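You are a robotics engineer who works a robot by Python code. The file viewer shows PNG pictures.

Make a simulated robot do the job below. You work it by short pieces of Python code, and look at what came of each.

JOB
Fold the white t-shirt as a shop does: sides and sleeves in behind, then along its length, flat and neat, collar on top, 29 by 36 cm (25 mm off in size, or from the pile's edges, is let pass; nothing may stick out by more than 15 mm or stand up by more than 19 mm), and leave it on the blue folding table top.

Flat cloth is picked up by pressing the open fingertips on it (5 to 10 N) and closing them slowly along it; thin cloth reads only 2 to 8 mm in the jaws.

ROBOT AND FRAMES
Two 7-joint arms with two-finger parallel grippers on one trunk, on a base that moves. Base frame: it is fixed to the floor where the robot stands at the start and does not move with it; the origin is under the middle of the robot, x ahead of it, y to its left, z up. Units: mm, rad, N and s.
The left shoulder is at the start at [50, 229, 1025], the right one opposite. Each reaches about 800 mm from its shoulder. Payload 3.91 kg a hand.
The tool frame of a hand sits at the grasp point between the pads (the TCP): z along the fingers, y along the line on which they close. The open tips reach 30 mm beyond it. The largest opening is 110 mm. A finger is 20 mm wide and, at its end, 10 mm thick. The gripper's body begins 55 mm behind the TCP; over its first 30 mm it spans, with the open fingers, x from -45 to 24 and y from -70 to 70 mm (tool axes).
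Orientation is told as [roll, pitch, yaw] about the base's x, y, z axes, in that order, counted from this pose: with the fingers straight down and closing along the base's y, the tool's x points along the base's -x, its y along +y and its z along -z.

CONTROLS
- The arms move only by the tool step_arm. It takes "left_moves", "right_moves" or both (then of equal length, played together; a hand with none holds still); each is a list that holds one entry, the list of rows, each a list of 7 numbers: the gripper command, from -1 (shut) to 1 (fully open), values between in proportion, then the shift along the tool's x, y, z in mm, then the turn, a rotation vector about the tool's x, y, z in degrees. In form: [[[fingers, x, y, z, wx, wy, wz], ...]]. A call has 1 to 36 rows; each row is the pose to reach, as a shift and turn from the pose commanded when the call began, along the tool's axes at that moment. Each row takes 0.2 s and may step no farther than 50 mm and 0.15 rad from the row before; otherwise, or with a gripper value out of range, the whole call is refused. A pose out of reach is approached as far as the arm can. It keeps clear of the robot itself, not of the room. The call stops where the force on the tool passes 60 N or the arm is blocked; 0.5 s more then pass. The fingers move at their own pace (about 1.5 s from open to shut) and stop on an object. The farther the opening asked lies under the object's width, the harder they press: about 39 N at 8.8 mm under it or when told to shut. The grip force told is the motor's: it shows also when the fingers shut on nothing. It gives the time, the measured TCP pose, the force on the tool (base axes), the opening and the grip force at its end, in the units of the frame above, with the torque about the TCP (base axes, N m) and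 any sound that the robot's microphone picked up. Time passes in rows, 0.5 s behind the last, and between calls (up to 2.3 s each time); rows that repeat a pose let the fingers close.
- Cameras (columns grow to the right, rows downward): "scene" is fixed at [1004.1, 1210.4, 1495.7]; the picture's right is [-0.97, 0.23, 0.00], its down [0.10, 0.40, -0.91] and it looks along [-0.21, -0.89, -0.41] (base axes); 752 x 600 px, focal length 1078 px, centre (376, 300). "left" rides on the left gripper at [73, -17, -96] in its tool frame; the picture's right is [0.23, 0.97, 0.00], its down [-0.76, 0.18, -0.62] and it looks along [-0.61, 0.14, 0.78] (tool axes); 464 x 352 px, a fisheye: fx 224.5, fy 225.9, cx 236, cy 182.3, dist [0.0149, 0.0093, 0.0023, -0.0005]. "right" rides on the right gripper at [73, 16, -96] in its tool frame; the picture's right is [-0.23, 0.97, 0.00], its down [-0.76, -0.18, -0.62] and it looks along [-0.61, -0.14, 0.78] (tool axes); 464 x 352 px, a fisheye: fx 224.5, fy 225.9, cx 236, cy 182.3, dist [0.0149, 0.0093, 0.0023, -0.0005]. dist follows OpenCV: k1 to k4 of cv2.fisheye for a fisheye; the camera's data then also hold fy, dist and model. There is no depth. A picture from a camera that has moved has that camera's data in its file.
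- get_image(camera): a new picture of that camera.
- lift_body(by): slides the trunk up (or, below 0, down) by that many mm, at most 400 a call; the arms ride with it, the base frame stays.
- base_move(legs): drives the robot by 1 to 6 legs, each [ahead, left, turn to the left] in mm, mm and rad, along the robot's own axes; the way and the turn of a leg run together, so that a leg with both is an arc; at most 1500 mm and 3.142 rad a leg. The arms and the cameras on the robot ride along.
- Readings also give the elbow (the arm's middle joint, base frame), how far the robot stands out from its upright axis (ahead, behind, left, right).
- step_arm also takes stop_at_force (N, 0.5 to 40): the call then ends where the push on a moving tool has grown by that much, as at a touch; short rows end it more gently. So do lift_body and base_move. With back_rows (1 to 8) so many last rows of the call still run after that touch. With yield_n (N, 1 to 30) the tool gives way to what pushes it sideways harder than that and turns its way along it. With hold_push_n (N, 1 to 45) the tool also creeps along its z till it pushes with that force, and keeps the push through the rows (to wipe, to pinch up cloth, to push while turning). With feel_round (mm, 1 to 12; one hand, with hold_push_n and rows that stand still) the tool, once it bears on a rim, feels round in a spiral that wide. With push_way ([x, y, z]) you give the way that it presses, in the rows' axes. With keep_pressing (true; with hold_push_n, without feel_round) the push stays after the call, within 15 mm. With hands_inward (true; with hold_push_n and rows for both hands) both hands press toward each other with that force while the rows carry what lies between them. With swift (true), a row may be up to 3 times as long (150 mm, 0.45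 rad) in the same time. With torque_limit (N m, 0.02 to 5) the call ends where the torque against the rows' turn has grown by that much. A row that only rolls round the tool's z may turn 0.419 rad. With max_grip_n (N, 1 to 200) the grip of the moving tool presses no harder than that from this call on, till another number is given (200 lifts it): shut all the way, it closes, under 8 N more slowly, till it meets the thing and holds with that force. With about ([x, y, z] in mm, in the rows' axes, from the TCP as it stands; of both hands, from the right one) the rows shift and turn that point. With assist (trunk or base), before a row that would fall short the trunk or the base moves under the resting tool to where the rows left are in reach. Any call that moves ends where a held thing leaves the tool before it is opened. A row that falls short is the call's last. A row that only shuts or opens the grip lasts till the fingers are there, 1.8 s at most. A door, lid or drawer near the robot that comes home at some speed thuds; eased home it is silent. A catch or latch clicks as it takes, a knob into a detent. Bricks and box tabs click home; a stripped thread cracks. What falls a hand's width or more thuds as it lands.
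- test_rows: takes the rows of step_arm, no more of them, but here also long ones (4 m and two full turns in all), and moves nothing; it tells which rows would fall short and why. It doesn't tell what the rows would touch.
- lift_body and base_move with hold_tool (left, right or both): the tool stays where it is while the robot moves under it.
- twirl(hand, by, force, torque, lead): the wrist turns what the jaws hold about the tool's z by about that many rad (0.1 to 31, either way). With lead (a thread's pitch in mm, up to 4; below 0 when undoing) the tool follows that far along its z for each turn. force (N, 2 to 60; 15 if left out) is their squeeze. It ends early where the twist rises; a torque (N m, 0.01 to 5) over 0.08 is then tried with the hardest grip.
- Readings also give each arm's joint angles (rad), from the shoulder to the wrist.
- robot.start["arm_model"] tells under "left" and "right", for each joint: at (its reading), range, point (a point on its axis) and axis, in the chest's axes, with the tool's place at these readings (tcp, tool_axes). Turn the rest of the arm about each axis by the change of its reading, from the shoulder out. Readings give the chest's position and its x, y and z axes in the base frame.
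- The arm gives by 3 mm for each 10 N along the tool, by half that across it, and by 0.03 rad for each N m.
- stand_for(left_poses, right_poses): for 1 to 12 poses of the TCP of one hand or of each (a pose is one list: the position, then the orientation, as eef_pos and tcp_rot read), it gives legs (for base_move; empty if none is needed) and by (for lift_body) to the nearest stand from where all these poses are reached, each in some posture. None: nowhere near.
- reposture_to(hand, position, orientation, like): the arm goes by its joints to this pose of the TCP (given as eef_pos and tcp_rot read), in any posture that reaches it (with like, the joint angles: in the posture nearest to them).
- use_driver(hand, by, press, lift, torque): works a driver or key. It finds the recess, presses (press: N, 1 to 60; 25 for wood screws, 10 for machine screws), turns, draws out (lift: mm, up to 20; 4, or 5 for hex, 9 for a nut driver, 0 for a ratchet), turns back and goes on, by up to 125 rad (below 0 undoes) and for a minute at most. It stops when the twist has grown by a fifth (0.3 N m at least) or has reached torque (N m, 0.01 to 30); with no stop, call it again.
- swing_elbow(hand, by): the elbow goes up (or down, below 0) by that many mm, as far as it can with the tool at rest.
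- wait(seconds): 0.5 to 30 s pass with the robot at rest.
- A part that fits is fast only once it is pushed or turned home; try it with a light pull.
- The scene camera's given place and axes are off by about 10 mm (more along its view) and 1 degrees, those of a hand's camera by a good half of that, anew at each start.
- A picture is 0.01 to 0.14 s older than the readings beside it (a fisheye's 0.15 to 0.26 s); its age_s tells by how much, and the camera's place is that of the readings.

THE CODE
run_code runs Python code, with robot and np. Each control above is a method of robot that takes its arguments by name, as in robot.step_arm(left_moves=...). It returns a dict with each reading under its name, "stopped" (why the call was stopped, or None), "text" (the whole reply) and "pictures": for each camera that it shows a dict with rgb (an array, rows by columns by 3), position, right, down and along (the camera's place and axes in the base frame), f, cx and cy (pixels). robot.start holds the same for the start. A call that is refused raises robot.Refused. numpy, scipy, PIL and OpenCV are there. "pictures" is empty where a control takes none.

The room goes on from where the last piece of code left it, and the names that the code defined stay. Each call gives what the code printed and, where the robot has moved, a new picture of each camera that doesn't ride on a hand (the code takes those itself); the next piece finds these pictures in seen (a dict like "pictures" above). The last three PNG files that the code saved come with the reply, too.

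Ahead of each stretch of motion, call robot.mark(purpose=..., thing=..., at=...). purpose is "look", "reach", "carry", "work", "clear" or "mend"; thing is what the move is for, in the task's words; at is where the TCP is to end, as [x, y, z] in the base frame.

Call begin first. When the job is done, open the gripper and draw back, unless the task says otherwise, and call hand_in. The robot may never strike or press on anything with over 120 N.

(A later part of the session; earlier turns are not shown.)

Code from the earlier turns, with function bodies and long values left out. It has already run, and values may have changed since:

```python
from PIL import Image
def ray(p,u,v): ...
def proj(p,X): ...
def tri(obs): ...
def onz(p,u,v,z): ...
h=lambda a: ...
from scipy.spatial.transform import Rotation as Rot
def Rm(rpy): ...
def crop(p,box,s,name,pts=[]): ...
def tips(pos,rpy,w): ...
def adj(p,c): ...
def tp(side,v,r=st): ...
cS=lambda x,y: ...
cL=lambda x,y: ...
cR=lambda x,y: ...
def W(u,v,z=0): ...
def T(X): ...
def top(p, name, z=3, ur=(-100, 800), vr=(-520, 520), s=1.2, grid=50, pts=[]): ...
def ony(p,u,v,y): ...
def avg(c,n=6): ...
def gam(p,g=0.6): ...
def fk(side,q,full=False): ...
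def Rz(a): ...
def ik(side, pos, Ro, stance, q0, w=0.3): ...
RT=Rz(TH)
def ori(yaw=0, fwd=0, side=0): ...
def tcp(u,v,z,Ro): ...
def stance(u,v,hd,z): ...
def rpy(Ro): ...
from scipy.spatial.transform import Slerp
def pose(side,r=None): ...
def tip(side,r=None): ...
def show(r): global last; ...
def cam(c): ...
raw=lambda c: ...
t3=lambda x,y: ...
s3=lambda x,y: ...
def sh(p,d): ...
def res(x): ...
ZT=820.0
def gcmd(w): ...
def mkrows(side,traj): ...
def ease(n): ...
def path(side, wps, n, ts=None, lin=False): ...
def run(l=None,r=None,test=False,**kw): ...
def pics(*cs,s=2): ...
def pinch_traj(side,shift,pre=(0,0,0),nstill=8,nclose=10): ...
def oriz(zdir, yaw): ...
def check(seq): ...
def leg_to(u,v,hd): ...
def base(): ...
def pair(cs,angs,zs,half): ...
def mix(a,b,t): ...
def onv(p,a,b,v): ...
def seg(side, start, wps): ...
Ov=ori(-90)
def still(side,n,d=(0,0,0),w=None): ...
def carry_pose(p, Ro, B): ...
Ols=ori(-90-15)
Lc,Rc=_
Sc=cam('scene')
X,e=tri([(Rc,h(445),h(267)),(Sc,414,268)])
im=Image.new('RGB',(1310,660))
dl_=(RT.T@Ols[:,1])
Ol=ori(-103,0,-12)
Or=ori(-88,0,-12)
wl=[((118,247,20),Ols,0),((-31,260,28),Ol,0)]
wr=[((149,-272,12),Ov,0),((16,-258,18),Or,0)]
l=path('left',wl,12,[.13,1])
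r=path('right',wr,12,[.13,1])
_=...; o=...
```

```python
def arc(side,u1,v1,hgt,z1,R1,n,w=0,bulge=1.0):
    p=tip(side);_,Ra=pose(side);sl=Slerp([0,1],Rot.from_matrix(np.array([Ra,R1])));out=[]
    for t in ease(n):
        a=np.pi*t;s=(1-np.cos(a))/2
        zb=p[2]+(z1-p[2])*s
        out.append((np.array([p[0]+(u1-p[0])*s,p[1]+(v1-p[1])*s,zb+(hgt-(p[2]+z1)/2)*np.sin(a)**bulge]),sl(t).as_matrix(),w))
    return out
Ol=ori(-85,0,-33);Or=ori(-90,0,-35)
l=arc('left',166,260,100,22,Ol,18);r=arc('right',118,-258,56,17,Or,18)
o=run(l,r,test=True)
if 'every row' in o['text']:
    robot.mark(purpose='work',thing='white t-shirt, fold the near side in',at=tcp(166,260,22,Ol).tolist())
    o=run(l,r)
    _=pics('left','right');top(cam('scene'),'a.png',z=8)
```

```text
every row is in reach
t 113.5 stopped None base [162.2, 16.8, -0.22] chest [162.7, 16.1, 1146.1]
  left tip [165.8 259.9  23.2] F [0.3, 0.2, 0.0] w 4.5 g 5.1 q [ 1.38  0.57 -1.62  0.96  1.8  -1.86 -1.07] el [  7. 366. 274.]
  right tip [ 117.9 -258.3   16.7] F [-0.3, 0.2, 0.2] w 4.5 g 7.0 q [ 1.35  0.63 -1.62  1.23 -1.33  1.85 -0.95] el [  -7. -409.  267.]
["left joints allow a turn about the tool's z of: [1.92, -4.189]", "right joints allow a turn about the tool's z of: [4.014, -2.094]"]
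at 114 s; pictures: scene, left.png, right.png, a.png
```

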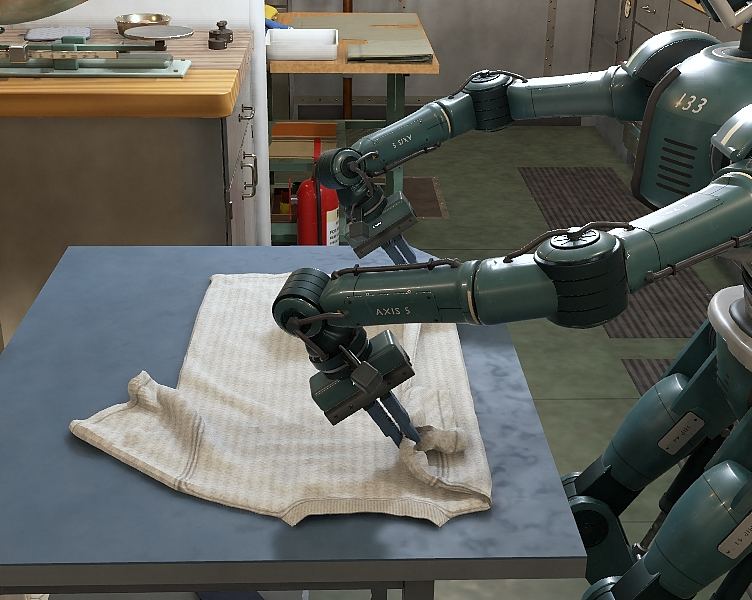

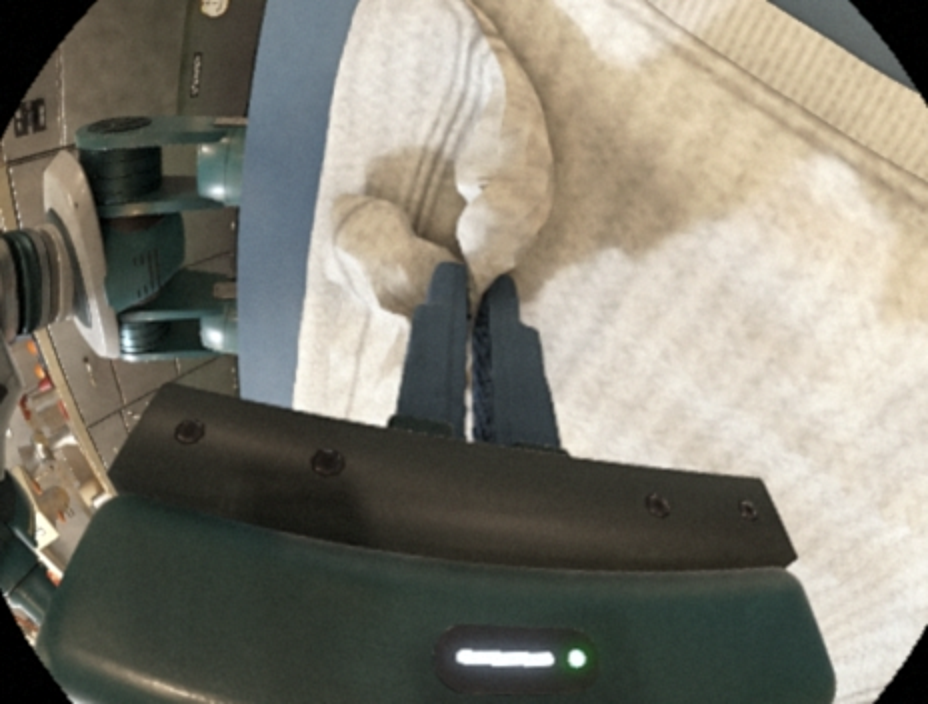

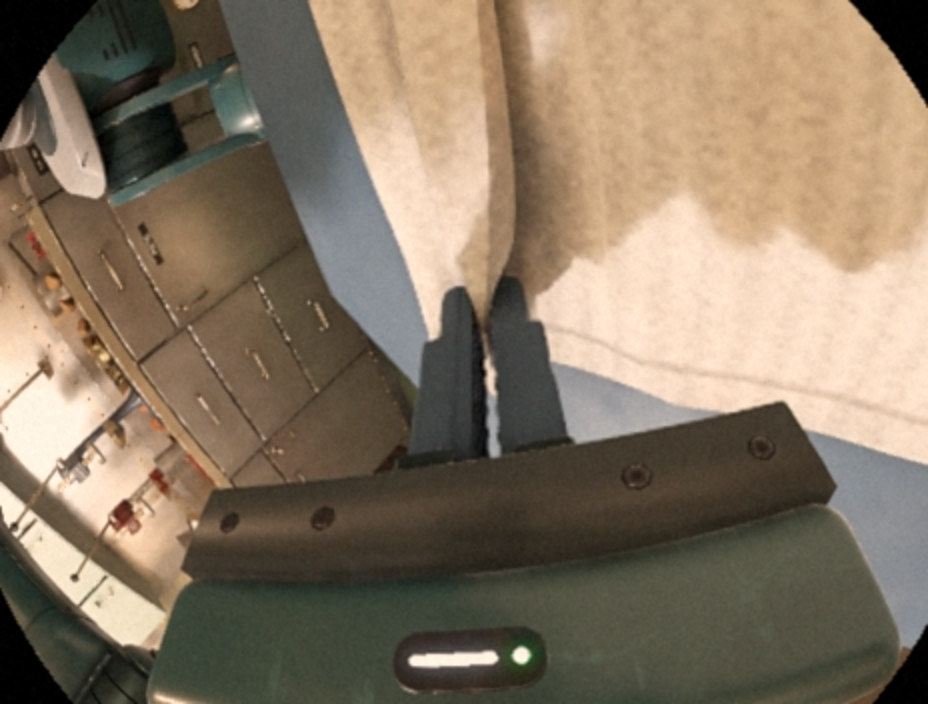

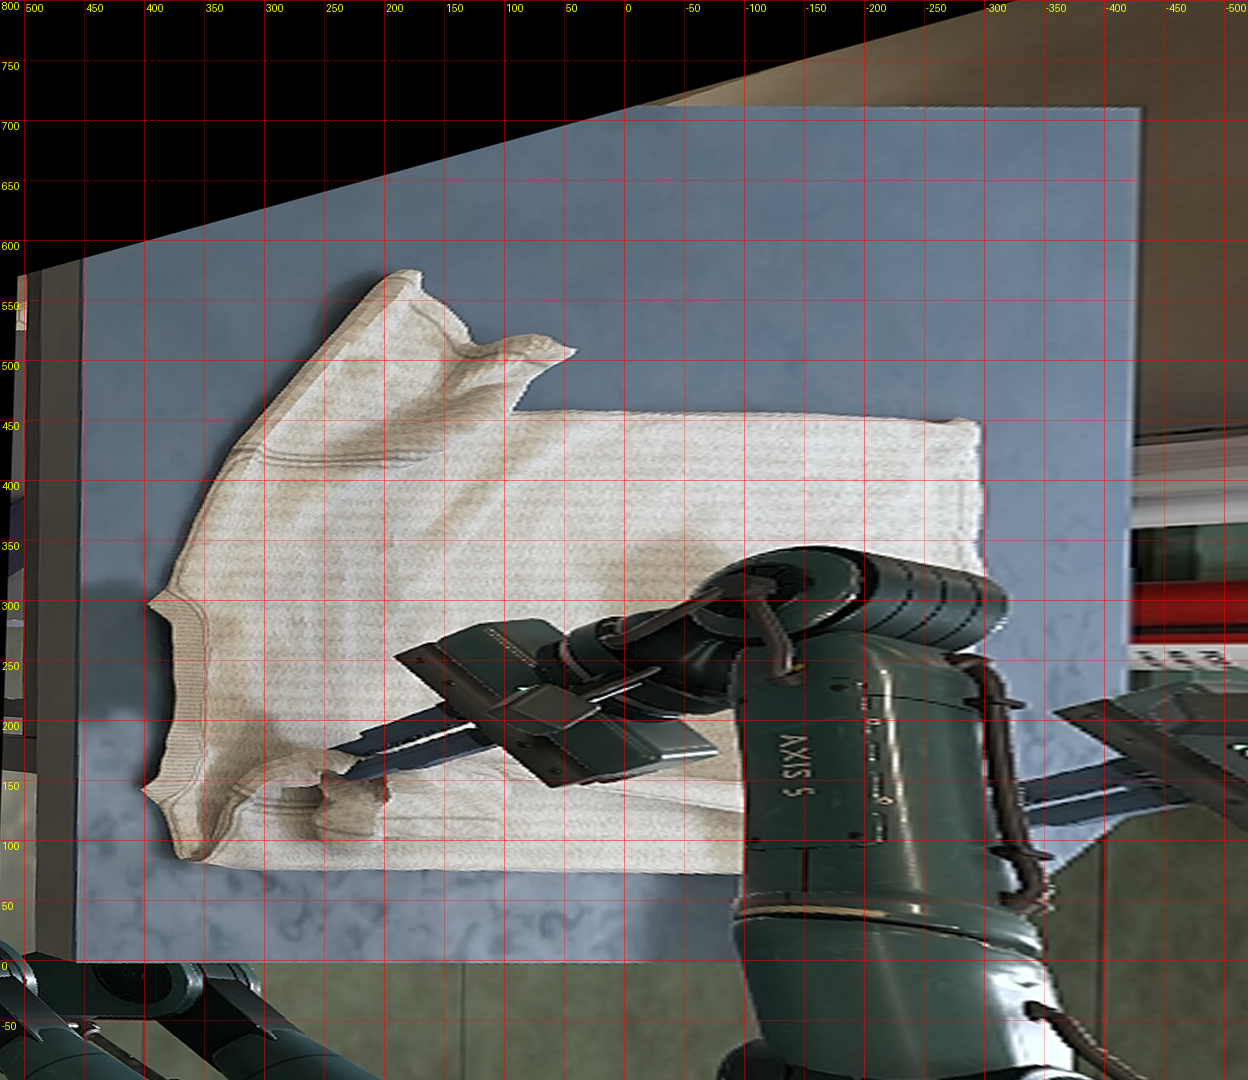

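```python
Lc,Rc=_
print([T(onz(Rc,h(a),h(b),ZT+8)).round() for a,b in[(310,0),(370,170),(428,335)]],[T(onz(Lc,h(a),h(b),ZT+8)).round() for a,b in[(345,40),(320,200),(296,400)]])
def release(side,d,R1,w1=44,n=8):
    p=tip(side);_,Ra=pose(side);sl=Slerp([0,1],Rot.from_matrix(np.array([Ra,R1])));d=np.array(d,float)
    out=[(p+d*0.01,Ra,18),(p+d*0.03,Ra,26)]
    for t in ease(n): out.append((p+d*(0.03+0.97*t),sl(t**2).as_matrix(),26+(w1-26)*t))
    return out
l=release('left',(55,0,85),ori(-90,0,-12));r=release('right',(50,0,80),ori(-90,0,-12))
o=run(l,r,test=True)
if 'every row' in o['text']:
    robot.mark(purpose='clear',thing='white t-shirt, let go of the near side',at=tcp(*l[-1][0],l[-1][1]).tolist())
    o=run(l,r)
    _=pics('left','right');top(cam('scene'),'a.png',z=8)
```

```text
[array([  74., -145.,    8.]), array([  76., -211.,    8.]), array([  75., -286.,    8.])] [array([ 70., 320.,   8.]), array([ 74., 249.,   8.]), array([ 71., 110.,   8.])]
every row is in reach
t 116.1 stopped None base [162.2, 16.8, -0.22] chest [162.8, 16.1, 1145.1]
  left tip [221.1 260.  107.8] F [-0.2, 0.4, -0.4] w 43.7 g 0.0 q [ 1.58  0.67 -1.59  1.19  1.68 -1.74 -1.04] el [ -4. 392. 327.]
  right tip [ 167.6 -258.7   97.6] F [-0.6, 0.2, 0.0] w 44.0 g 0.0 q [ 1.55  0.77 -1.57  1.5  -1.45  1.7  -0.83] el [ -25. -443.  320.]
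["left joints allow a turn about the tool's z of: [1.92, -4.014]", "right joints allow a turn about the tool's z of: [3.84, -2.094]"]
at 116 s; pictures: scene, left.png, right.png, a.png
```

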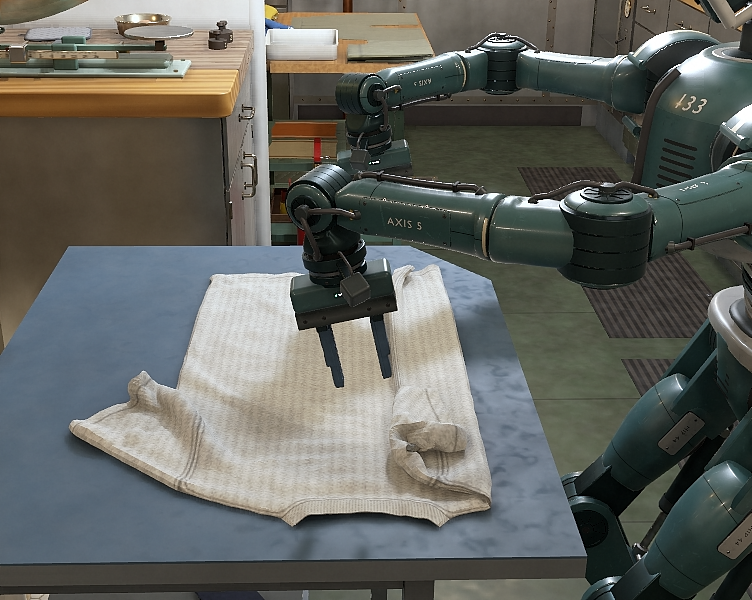

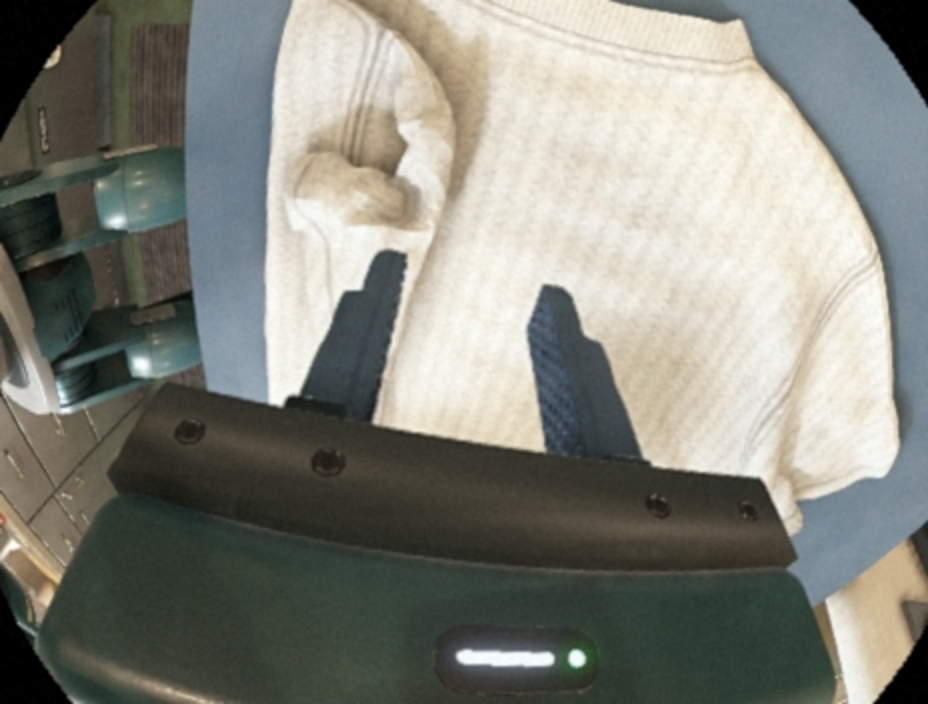

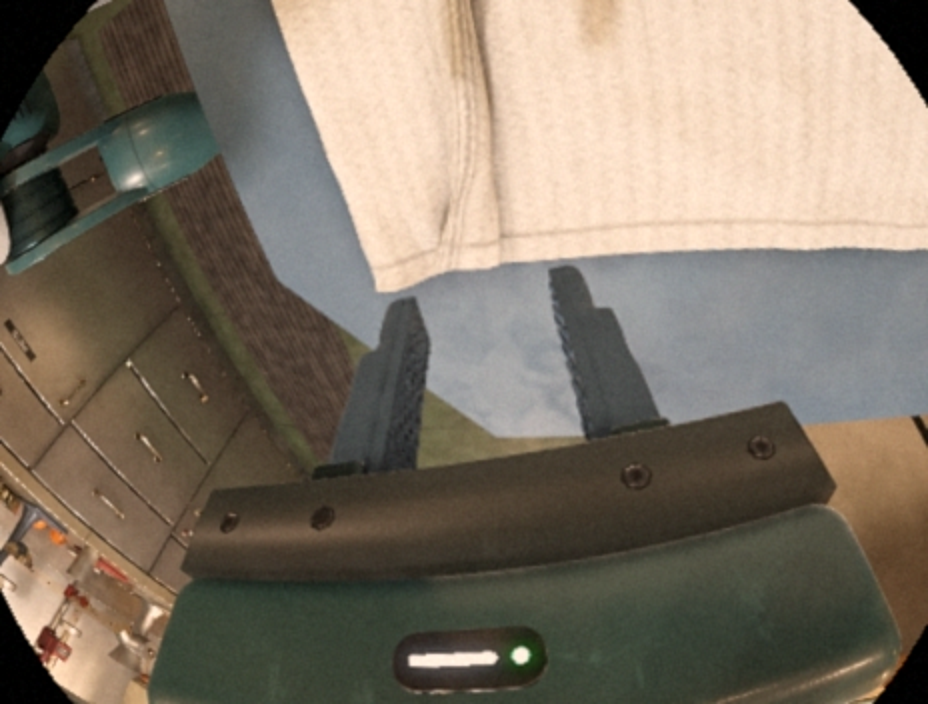

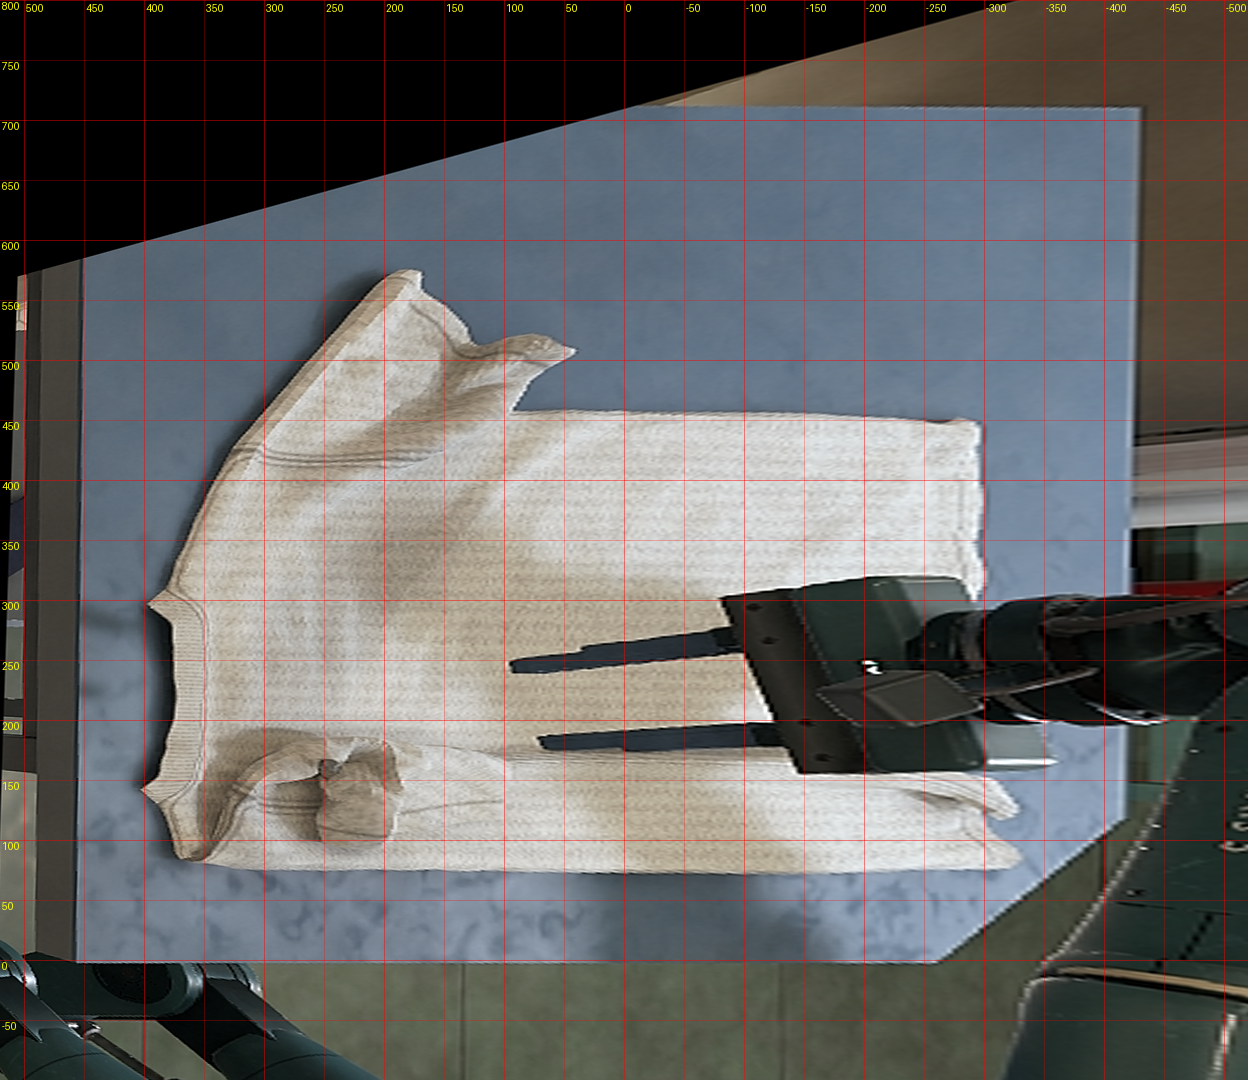

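```python
Lc,Rc=_
def cavg(c,n=5):
    ps=[cam(c) for _i in range(n)];p=dict(ps[0]);p['rgb']=np.mean([q['rgb'] for q in ps],0).astype('u1');return p
def enh(p,lo=90,hi=255,g=1.5):
    q=dict(p);q['rgb']=(255*np.clip((p['rgb'].astype(float)-lo)/(hi-lo),0,1)**g).astype('u1');return q
Sc=cavg('scene');Lc=cavg('left');Rc=cavg('right')
crop(enh(Sc,40,240,1.3),(360,360,510,530),6,'a.png');crop(enh(Lc),(120,0,260,200),6,'b.png');crop(enh(Sc,40,240,1.3),(50,350,230,510),6,'c.png')
```

```text
at 116 s; pictures: a.png, b.png, c.png
```

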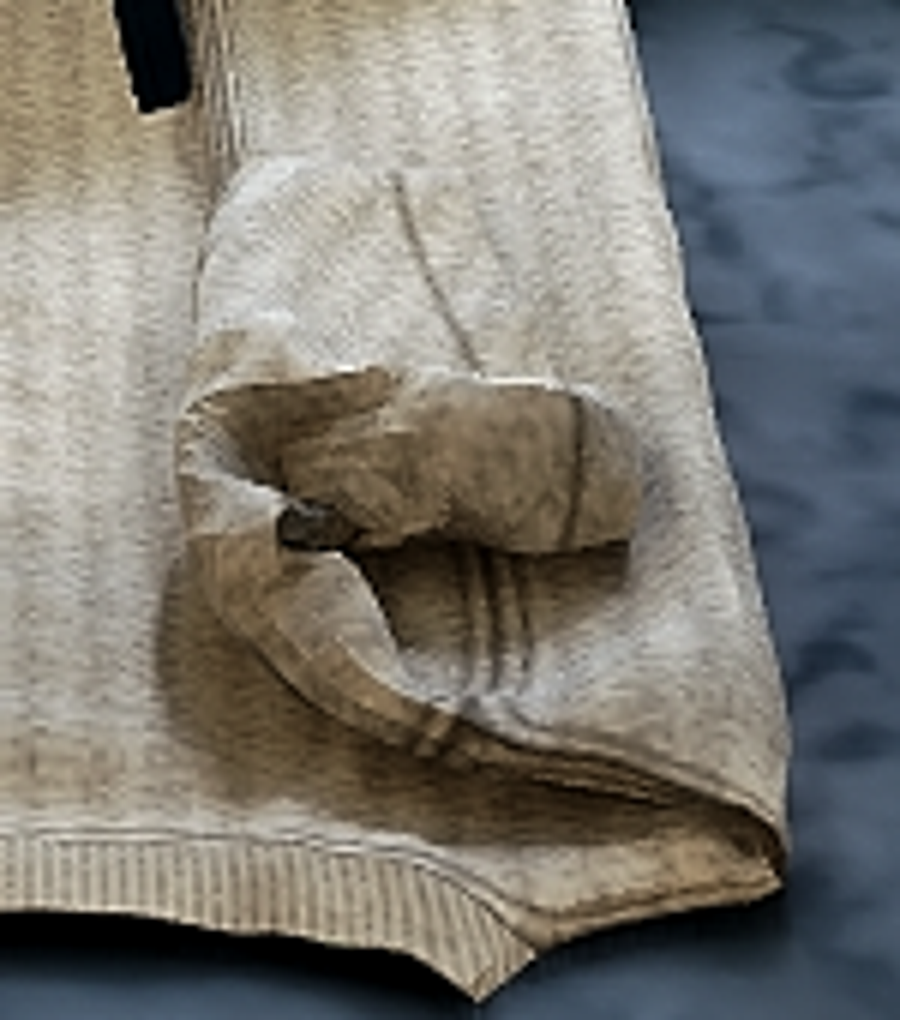

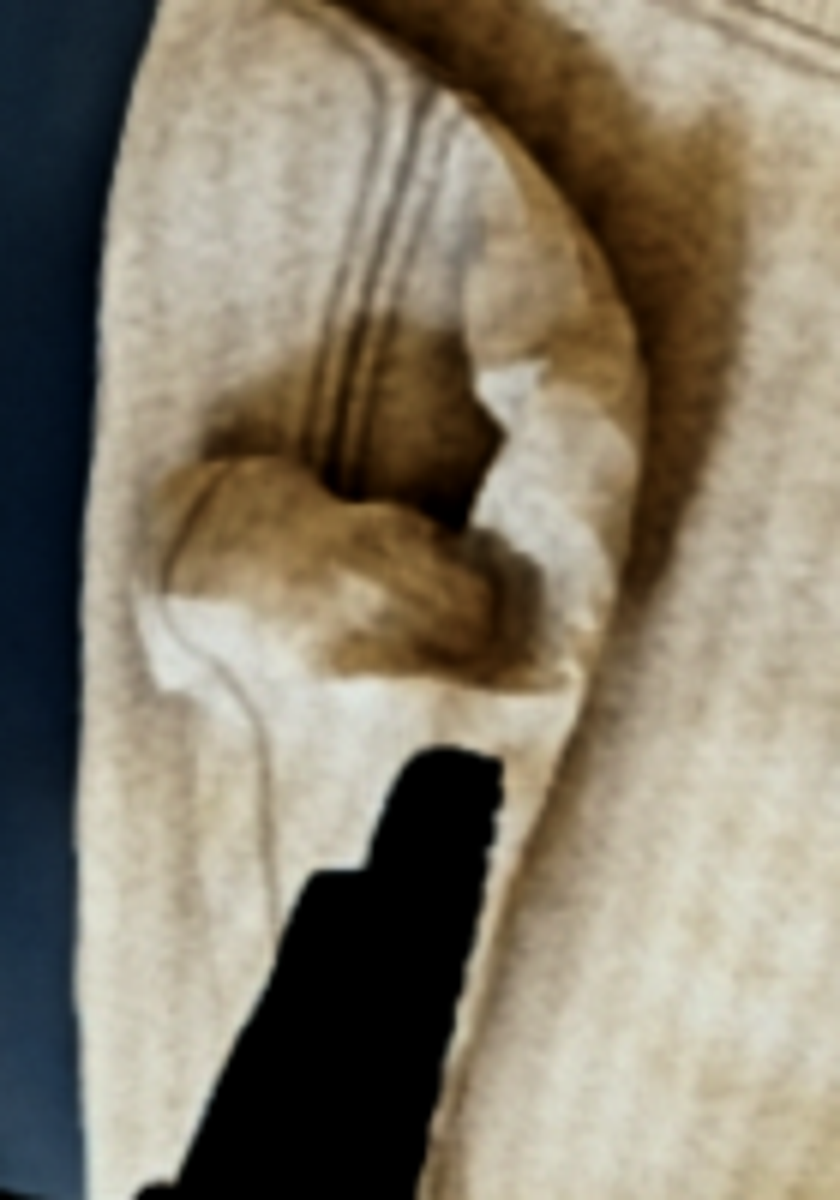

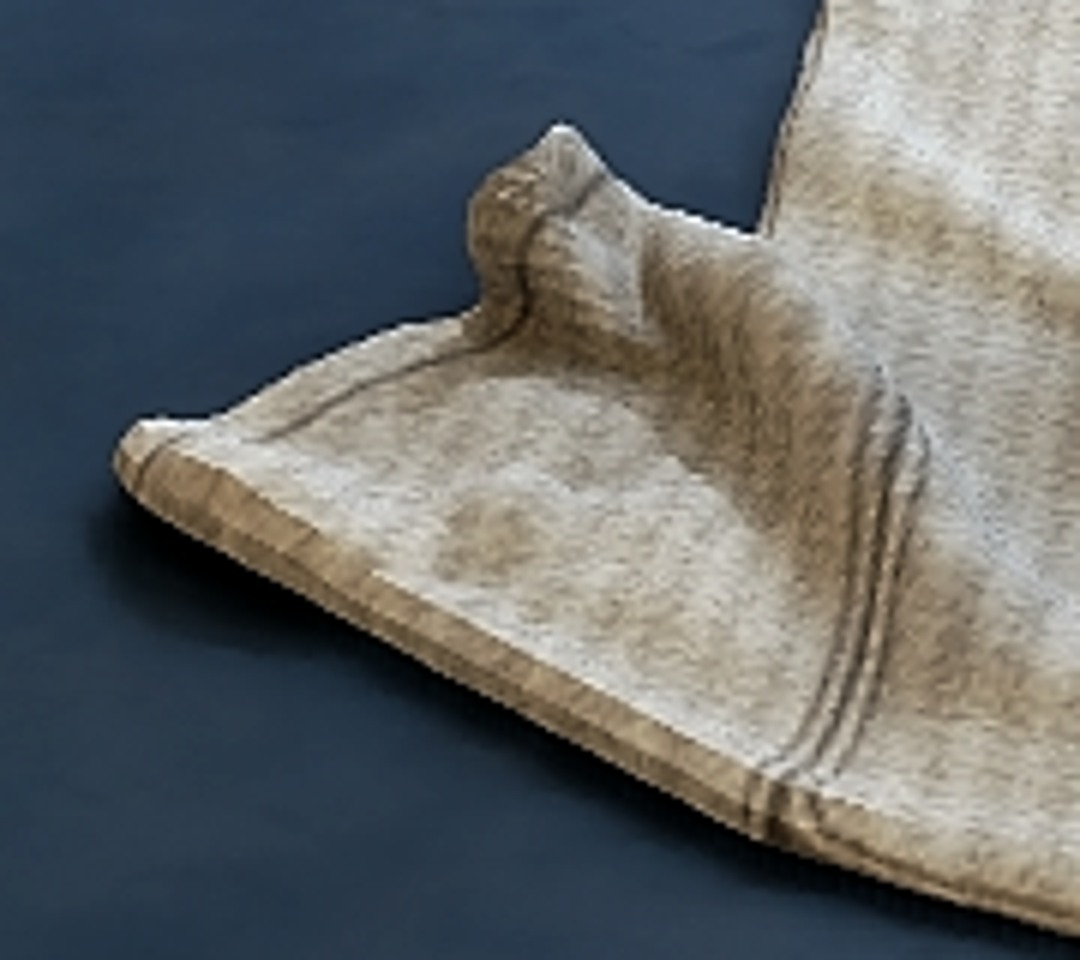

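```python
sa=lambda x,y:(360+x/6-.5,360+y/6-.5);lb=lambda x,y:(120+x/6-.5,y/6-.5)
for n,a,b in [('tip low',(630,545),(150,500)),('stitch',(572,548),(222,470)),('stitch top',(578,400),(168,610)),('seam',(440,745),(425,85)),('kink',(400,665),(470,290)),('ridge',(185,410),(580,685))]:
    X,e=tri([(Sc,*sa(*a)),(Lc,*lb(*b))]);print(n,T(X).round(),np.array(e).ravel())
X,e=tri([(Sc,434,264),(Rc,h(380),h(292))]);print('hem fold corner',T(X).round(),np.array(e).ravel())
X,e=tri([(Sc,411,265),(Rc,h(441),h(272))]);print('lip corner',T(X).round(),np.array(e).ravel())
top(enh(Lc),'b.png',z=25,ur=(30,330),vr=(75,400),s=2,grid=25);top(enh(Rc,120),'c.png',z=14,ur=(30,330),vr=(-375,-100),s=2,grid=25)
im=Image.new('RGB',(1210,600));im.paste(Image.open('b.png'),(0,0));im.paste(Image.open('c.png'),(660,0));im.save('b.png')
crop(Sc,(370,250,460,320),8,'a.png')
```

```text
tip low [ 96. 254.  11.] [ 2.7 -2.2  3.4 -0.8]
stitch [110. 263.  14.] [ 1.1 -0.8  1.4 -0.2]
stitch top [109. 240.  32.] [-0.4  0.3 -0.6  0.1]
seam [141. 337.  19.] [ 2.4 -1.1  3.1  0. ]
kink [149. 303.  12.] [-0.9  0.4 -1.1 -0. ]
ridge [187. 248.  36.] [-1.1  0.3 -1.4 -0.2]
hem fold corner [  87. -289.   25.] [ 0.  -0.   0.1 -0. ]
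lip corner [ 126. -281.   26.] [-0.4  0.2 -0.6  0.3]
at 116 s; pictures: c.png, b.png, a.png
```

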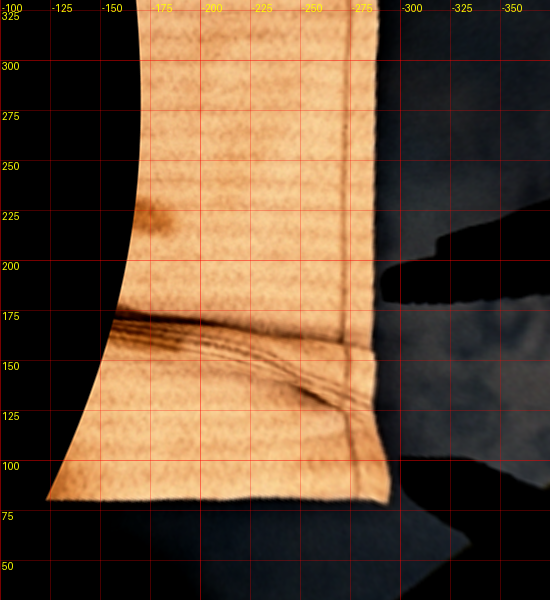

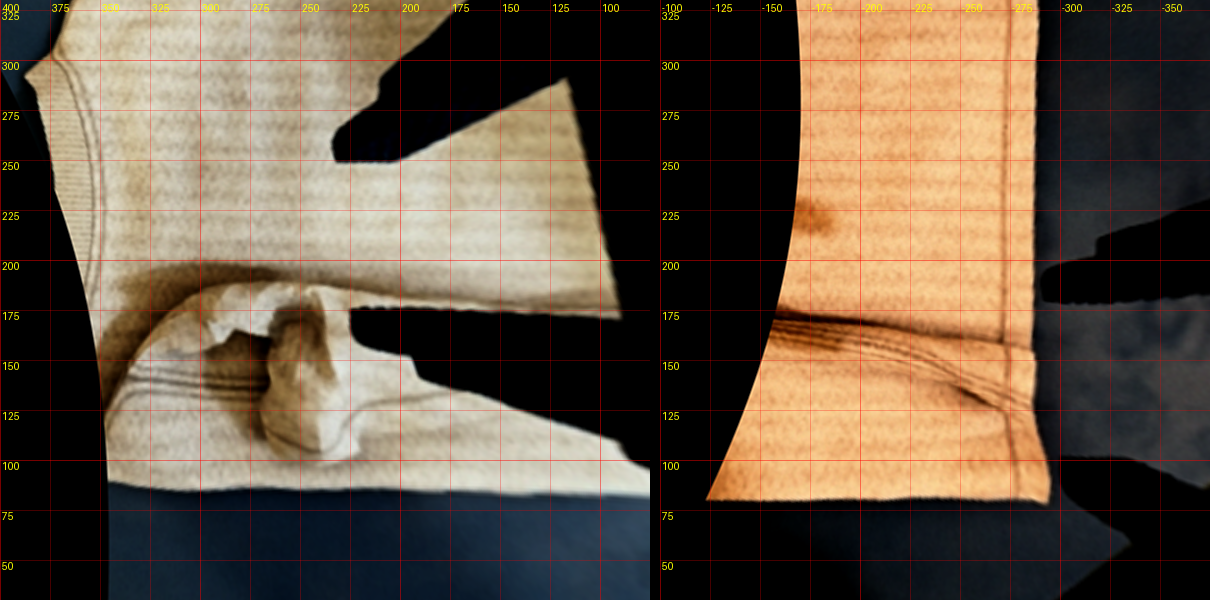

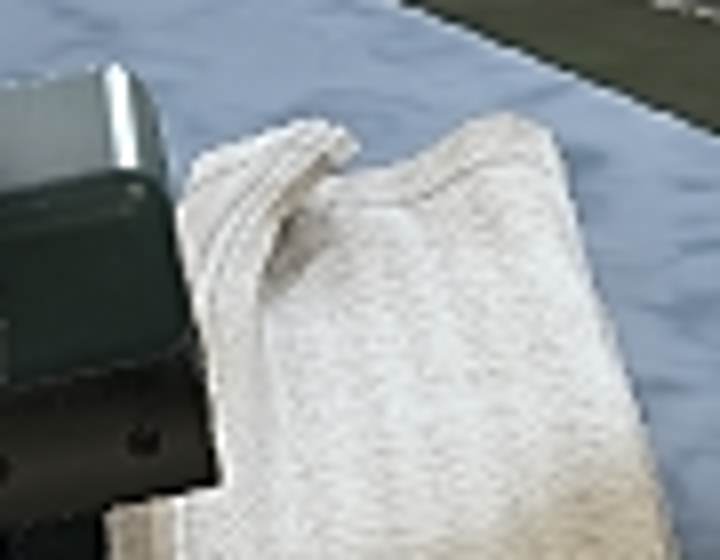

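```python
robot.mark(purpose='reach',thing='white t-shirt, near sleeve tip',at=tcp(116,246,16,ori(0)).tolist())
o=robot.base_move(legs=[leg_to(-188,-12,0)],hold_tool='both');show(o);print(base())
O0=ori(0,5)
l=path('left',[((130,247,80),ori(-20,3),62),((116,247,48),O0,64),((116,247,16),O0,64)],15,[.6,.8,1])
r=path('right',[((115,-264,70),Ov,12),((106,-266,42),Ov,0),((106,-266,12),Ov,0)],15,[.6,.8,1])
o=run(l,r,test=True)
if 'every row' in o['text']:
    o=run(l,r)
    _=pics('left','right')
```

```text
t 119.3 stopped None base [281.7, -9.3, -0.218] chest [280.3, -10.0, 1147.1]
  left tip [219.2 259.7 107.9] F [-0.1, 0.5, 0.0] w 43.7 g 0.1 q [ 1.56  0.99 -1.57  1.81  1.72 -1.71 -0.74] el [ 47. 465. 326.]
  right tip [ 164.9 -258.5   97.3] F [-0.6, 0.1, -0.1] w 44.0 g 0.2 q [ 1.54  1.05 -1.58  2.05 -1.43  1.66 -0.56] el [  32. -500.  322.]
[-188.7  -11.6   -0.1]
every row is in reach
Traceback (most recent call last):
  File "code41", line 9, in <module>
    o=run(l,r)
  File "code11", line 28, in run
    o=robot.step_arm(**a,**kw)
Refused: row 5 steps farther than a row can; nothing moved
at 119 s; pictures: scene
```

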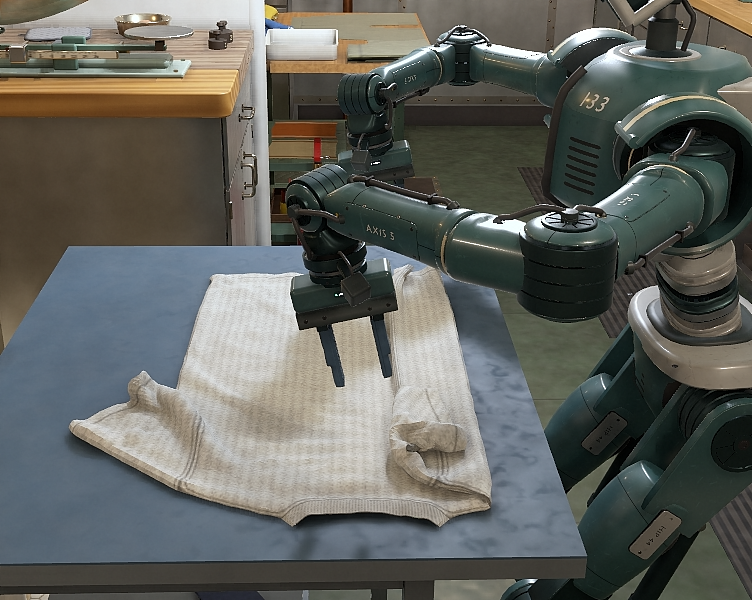

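```python
def worst(side,tr):
    p,Ra=pose(side);m=0
    for (u,v,z),Ro,w in tr:
        q=tcp(u,v,z,Ro);m=max(m,np.linalg.norm(q-p)/48,Rot.from_matrix(Ra.T@Ro).magnitude()/0.145);p,Ra=q,Ro
    return m
def paths(wl=None,wr=None,n=6,ts=None,lin=False):
    while True:
        l=path('left',wl,n,ts,lin) if wl else None;r=path('right',wr,n,ts,lin) if wr else None
        if max(worst('left',l) if l else 0,worst('right',r) if r else 0)<=1 or n>=36: return l,r
        n+=1
def go(l,r,**kw):
    o=run(l,r,test=True)
    if 'every row' not in o['text']: raise RuntimeError('not in reach')
    return run(l,r,**kw)
l,r=paths([((130,247,80),ori(-22,3),62),((116,247,48),ori(-4,5),64),((116,247,16),O0,64)],[((115,-264,70),Ov,12),((106,-266,42),Ov,0),((106,-266,12),Ov,0)],15,[.65,.84,1])
print(len(l));o=go(l,r);_=pics('left','right')
```

```text
18
every row is in reach
t 123.3 stopped None base [281.8, -9.3, -0.218] chest [280.8, -10.1, 1146.9]
  left tip [116.2 247.1  15.1] F [0.0, 0.2, 0.3] w 63.3 g 0.1 q [ 1.33  1.28 -1.71  2.41  1.16 -1.35  1.18] el [-37. 509. 298.]
  right tip [ 106.  -266.5   11.8] F [-0.5, 0.2, 0.1] w 0.0 g 30.1 q [ 1.32  1.24 -1.7   2.38 -1.9   1.38 -0.4 ] el [ -25. -528.  295.]
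["left joints allow a turn about the tool's z of: [4.189, -1.745]", "right joints allow a turn about the tool's z of: [3.316, -2.618]"]
at 123 s; pictures: scene, left.png, right.png
```

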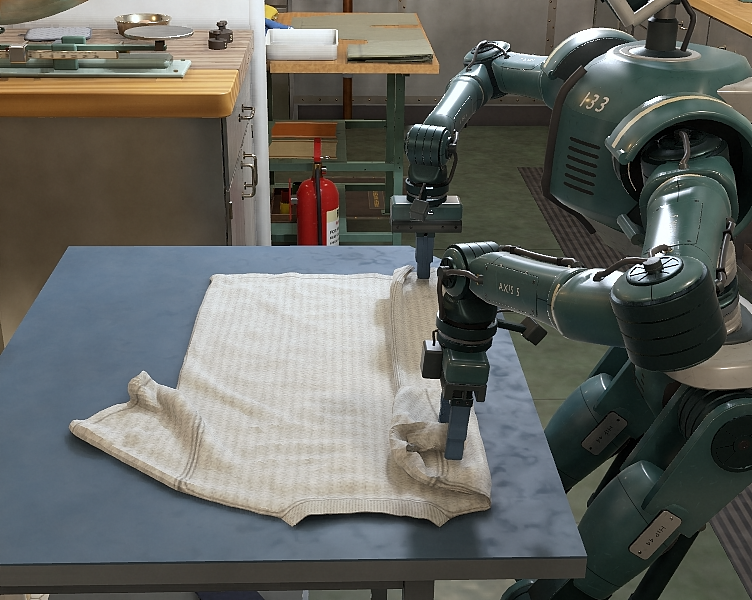

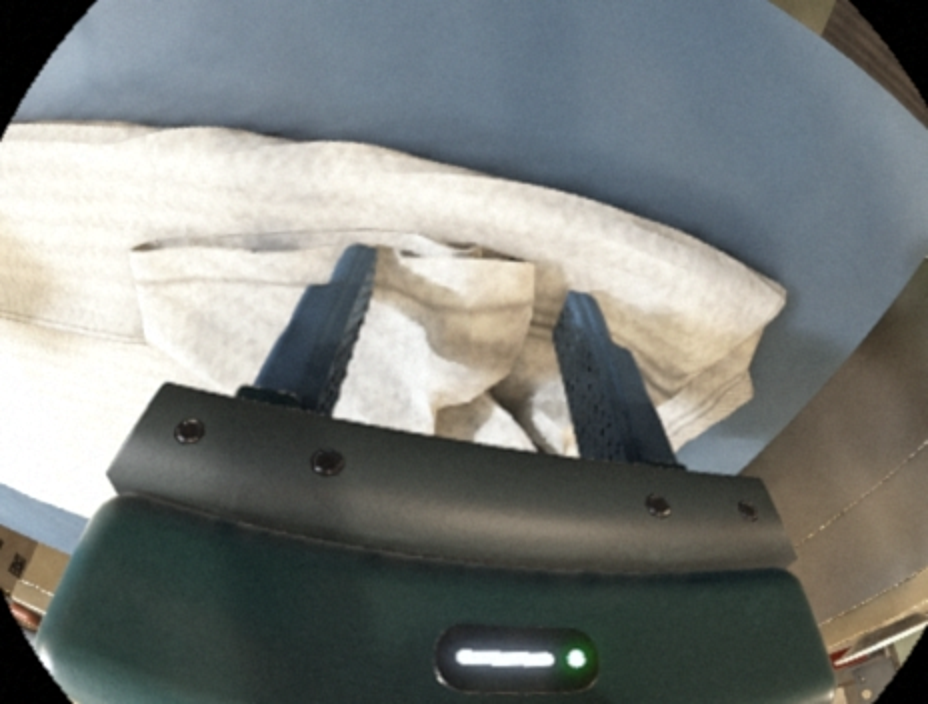

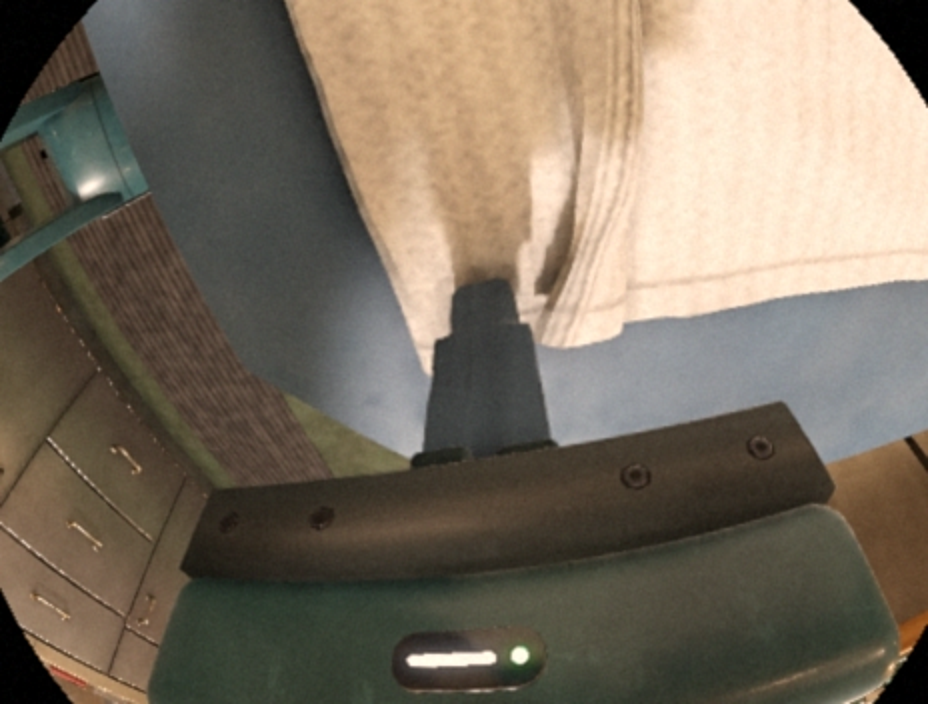

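```python
p=tip('left');l=[(p+[0,-6*t,0],O0,w) for t,w in zip(np.linspace(0,1,12),[56,48,40,32,24,16,0,0,0,0,0,0])]
r=path('right',[((118,-266,9.5),Ov,0),((188,-266,8),Ov,0),((200,-266,25),Ov,0)],12,[.15,.85,1])
robot.mark(purpose='mend',thing='white t-shirt, near sleeve tip and hem lip',at=tcp(200,-266,25,Ov).tolist())
o=go(l,r);_=pics('left','right')
```

```text
every row is in reach
t 126.1 stopped None base [281.8, -9.3, -0.218] chest [280.7, -10.1, 1147.2]
  left tip [115.7 241.   15.8] F [-0.1, 0.3, 0.4] w 3.6 g 38.8 q [ 1.32  1.26 -1.7   2.41  1.16 -1.35  1.2 ] el [-31. 506. 297.]
  right tip [ 200.6 -265.9   26. ] F [-0.4, 0.2, -0.1] w 0.0 g 30.5 q [ 1.41  1.07 -1.66  2.05 -1.74  1.4  -0.57] el [  23. -504.  299.]
["left joints allow a turn about the tool's z of: [4.189, -1.745]", "right joints allow a turn about the tool's z of: [3.491, -2.443]"]
at 126 s; pictures: scene, left.png, right.png
```

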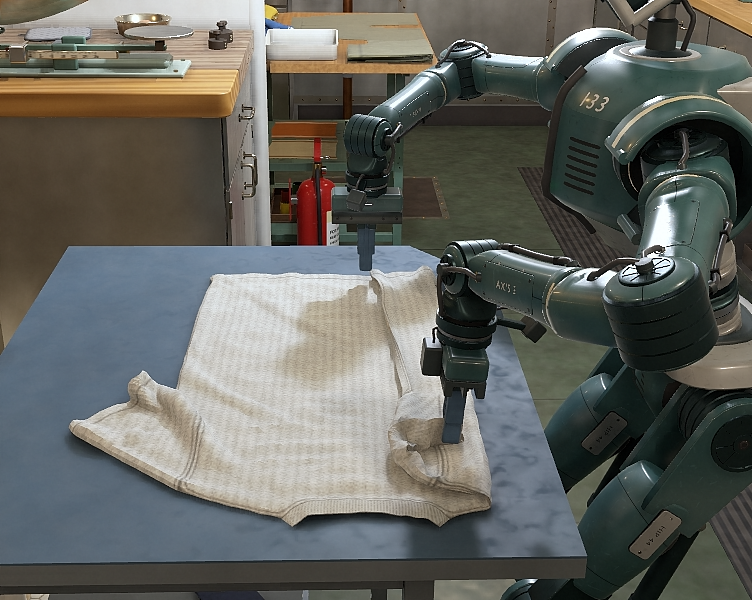

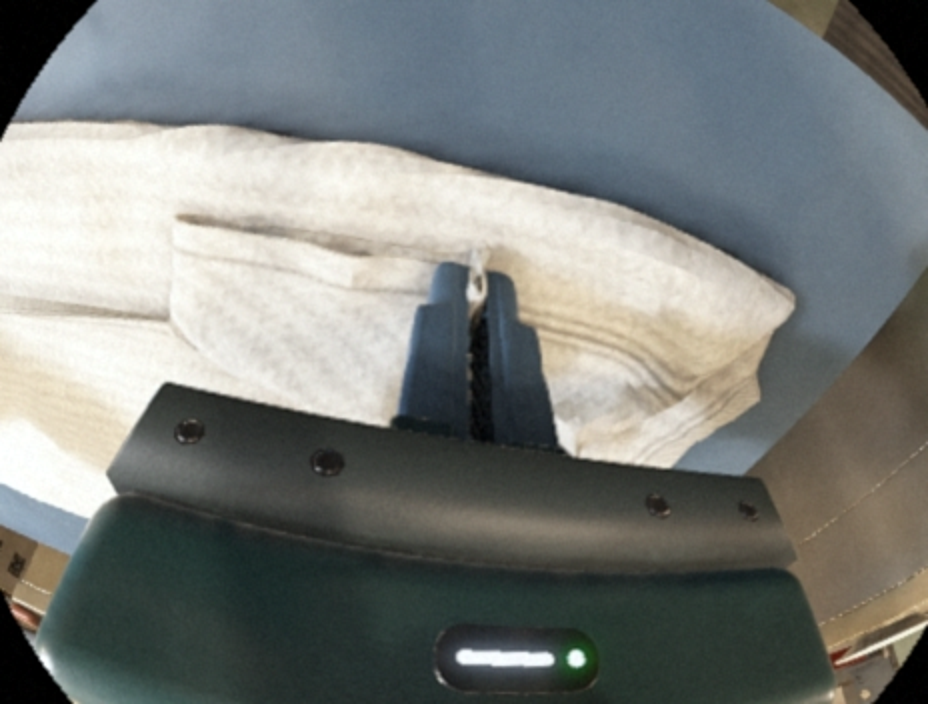

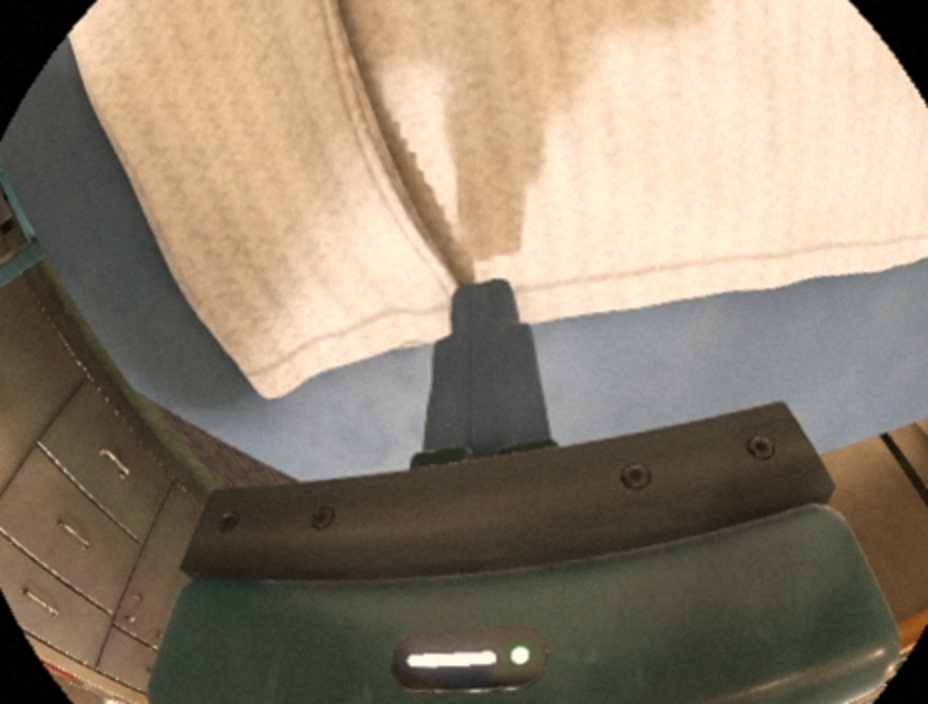

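```python
Rc=_[1];print([T(onz(Rc,h(a),h(b),ZT+10)).round() for a,b in[(72,45),(120,160),(175,275),(262,392)]])
Ol=ori(0,-40)
l=arc('left',280,234,72,26,Ol,16,bulge=0.8)
r=path('right',[((300,-266,85),Ov,25),((425,-266,75),Ov,42)],16)
robot.mark(purpose='work',thing='white t-shirt, lay the near sleeve flat',at=tcp(280,234,26,Ol).tolist())
o=go(l,r);_=pics('left','right');top(cam('scene'),'a.png',z=8)
```

```text
[array([  83., -125.,   10.]), array([  83., -175.,   10.]), array([  81., -227.,   10.]), array([  88., -294.,   10.])]
every row is in reach
t 129.7 stopped None base [281.8, -9.3, -0.218] chest [280.7, -10.1, 1147.9]
  left tip [279.9 232.9  26.9] F [-0.4, 0.2, 0.5] w 3.6 g 39.6 q [ 1.37  0.43 -1.64  0.82  1.82 -1.97  0.42] el [144. 328. 268.]
  right tip [ 424.8 -265.5   74.8] F [-0.7, 0.0, 0.0] w 40.9 g 0.2 q [ 1.5   0.49 -1.55  0.91 -1.61  1.52 -1.15] el [ 142. -370.  309.]
["left joints allow a turn about the tool's z of: [3.316, -2.618]", "right joints allow a turn about the tool's z of: [4.014, -1.745]"]
at 130 s; pictures: scene, left.png, right.png, a.png
```

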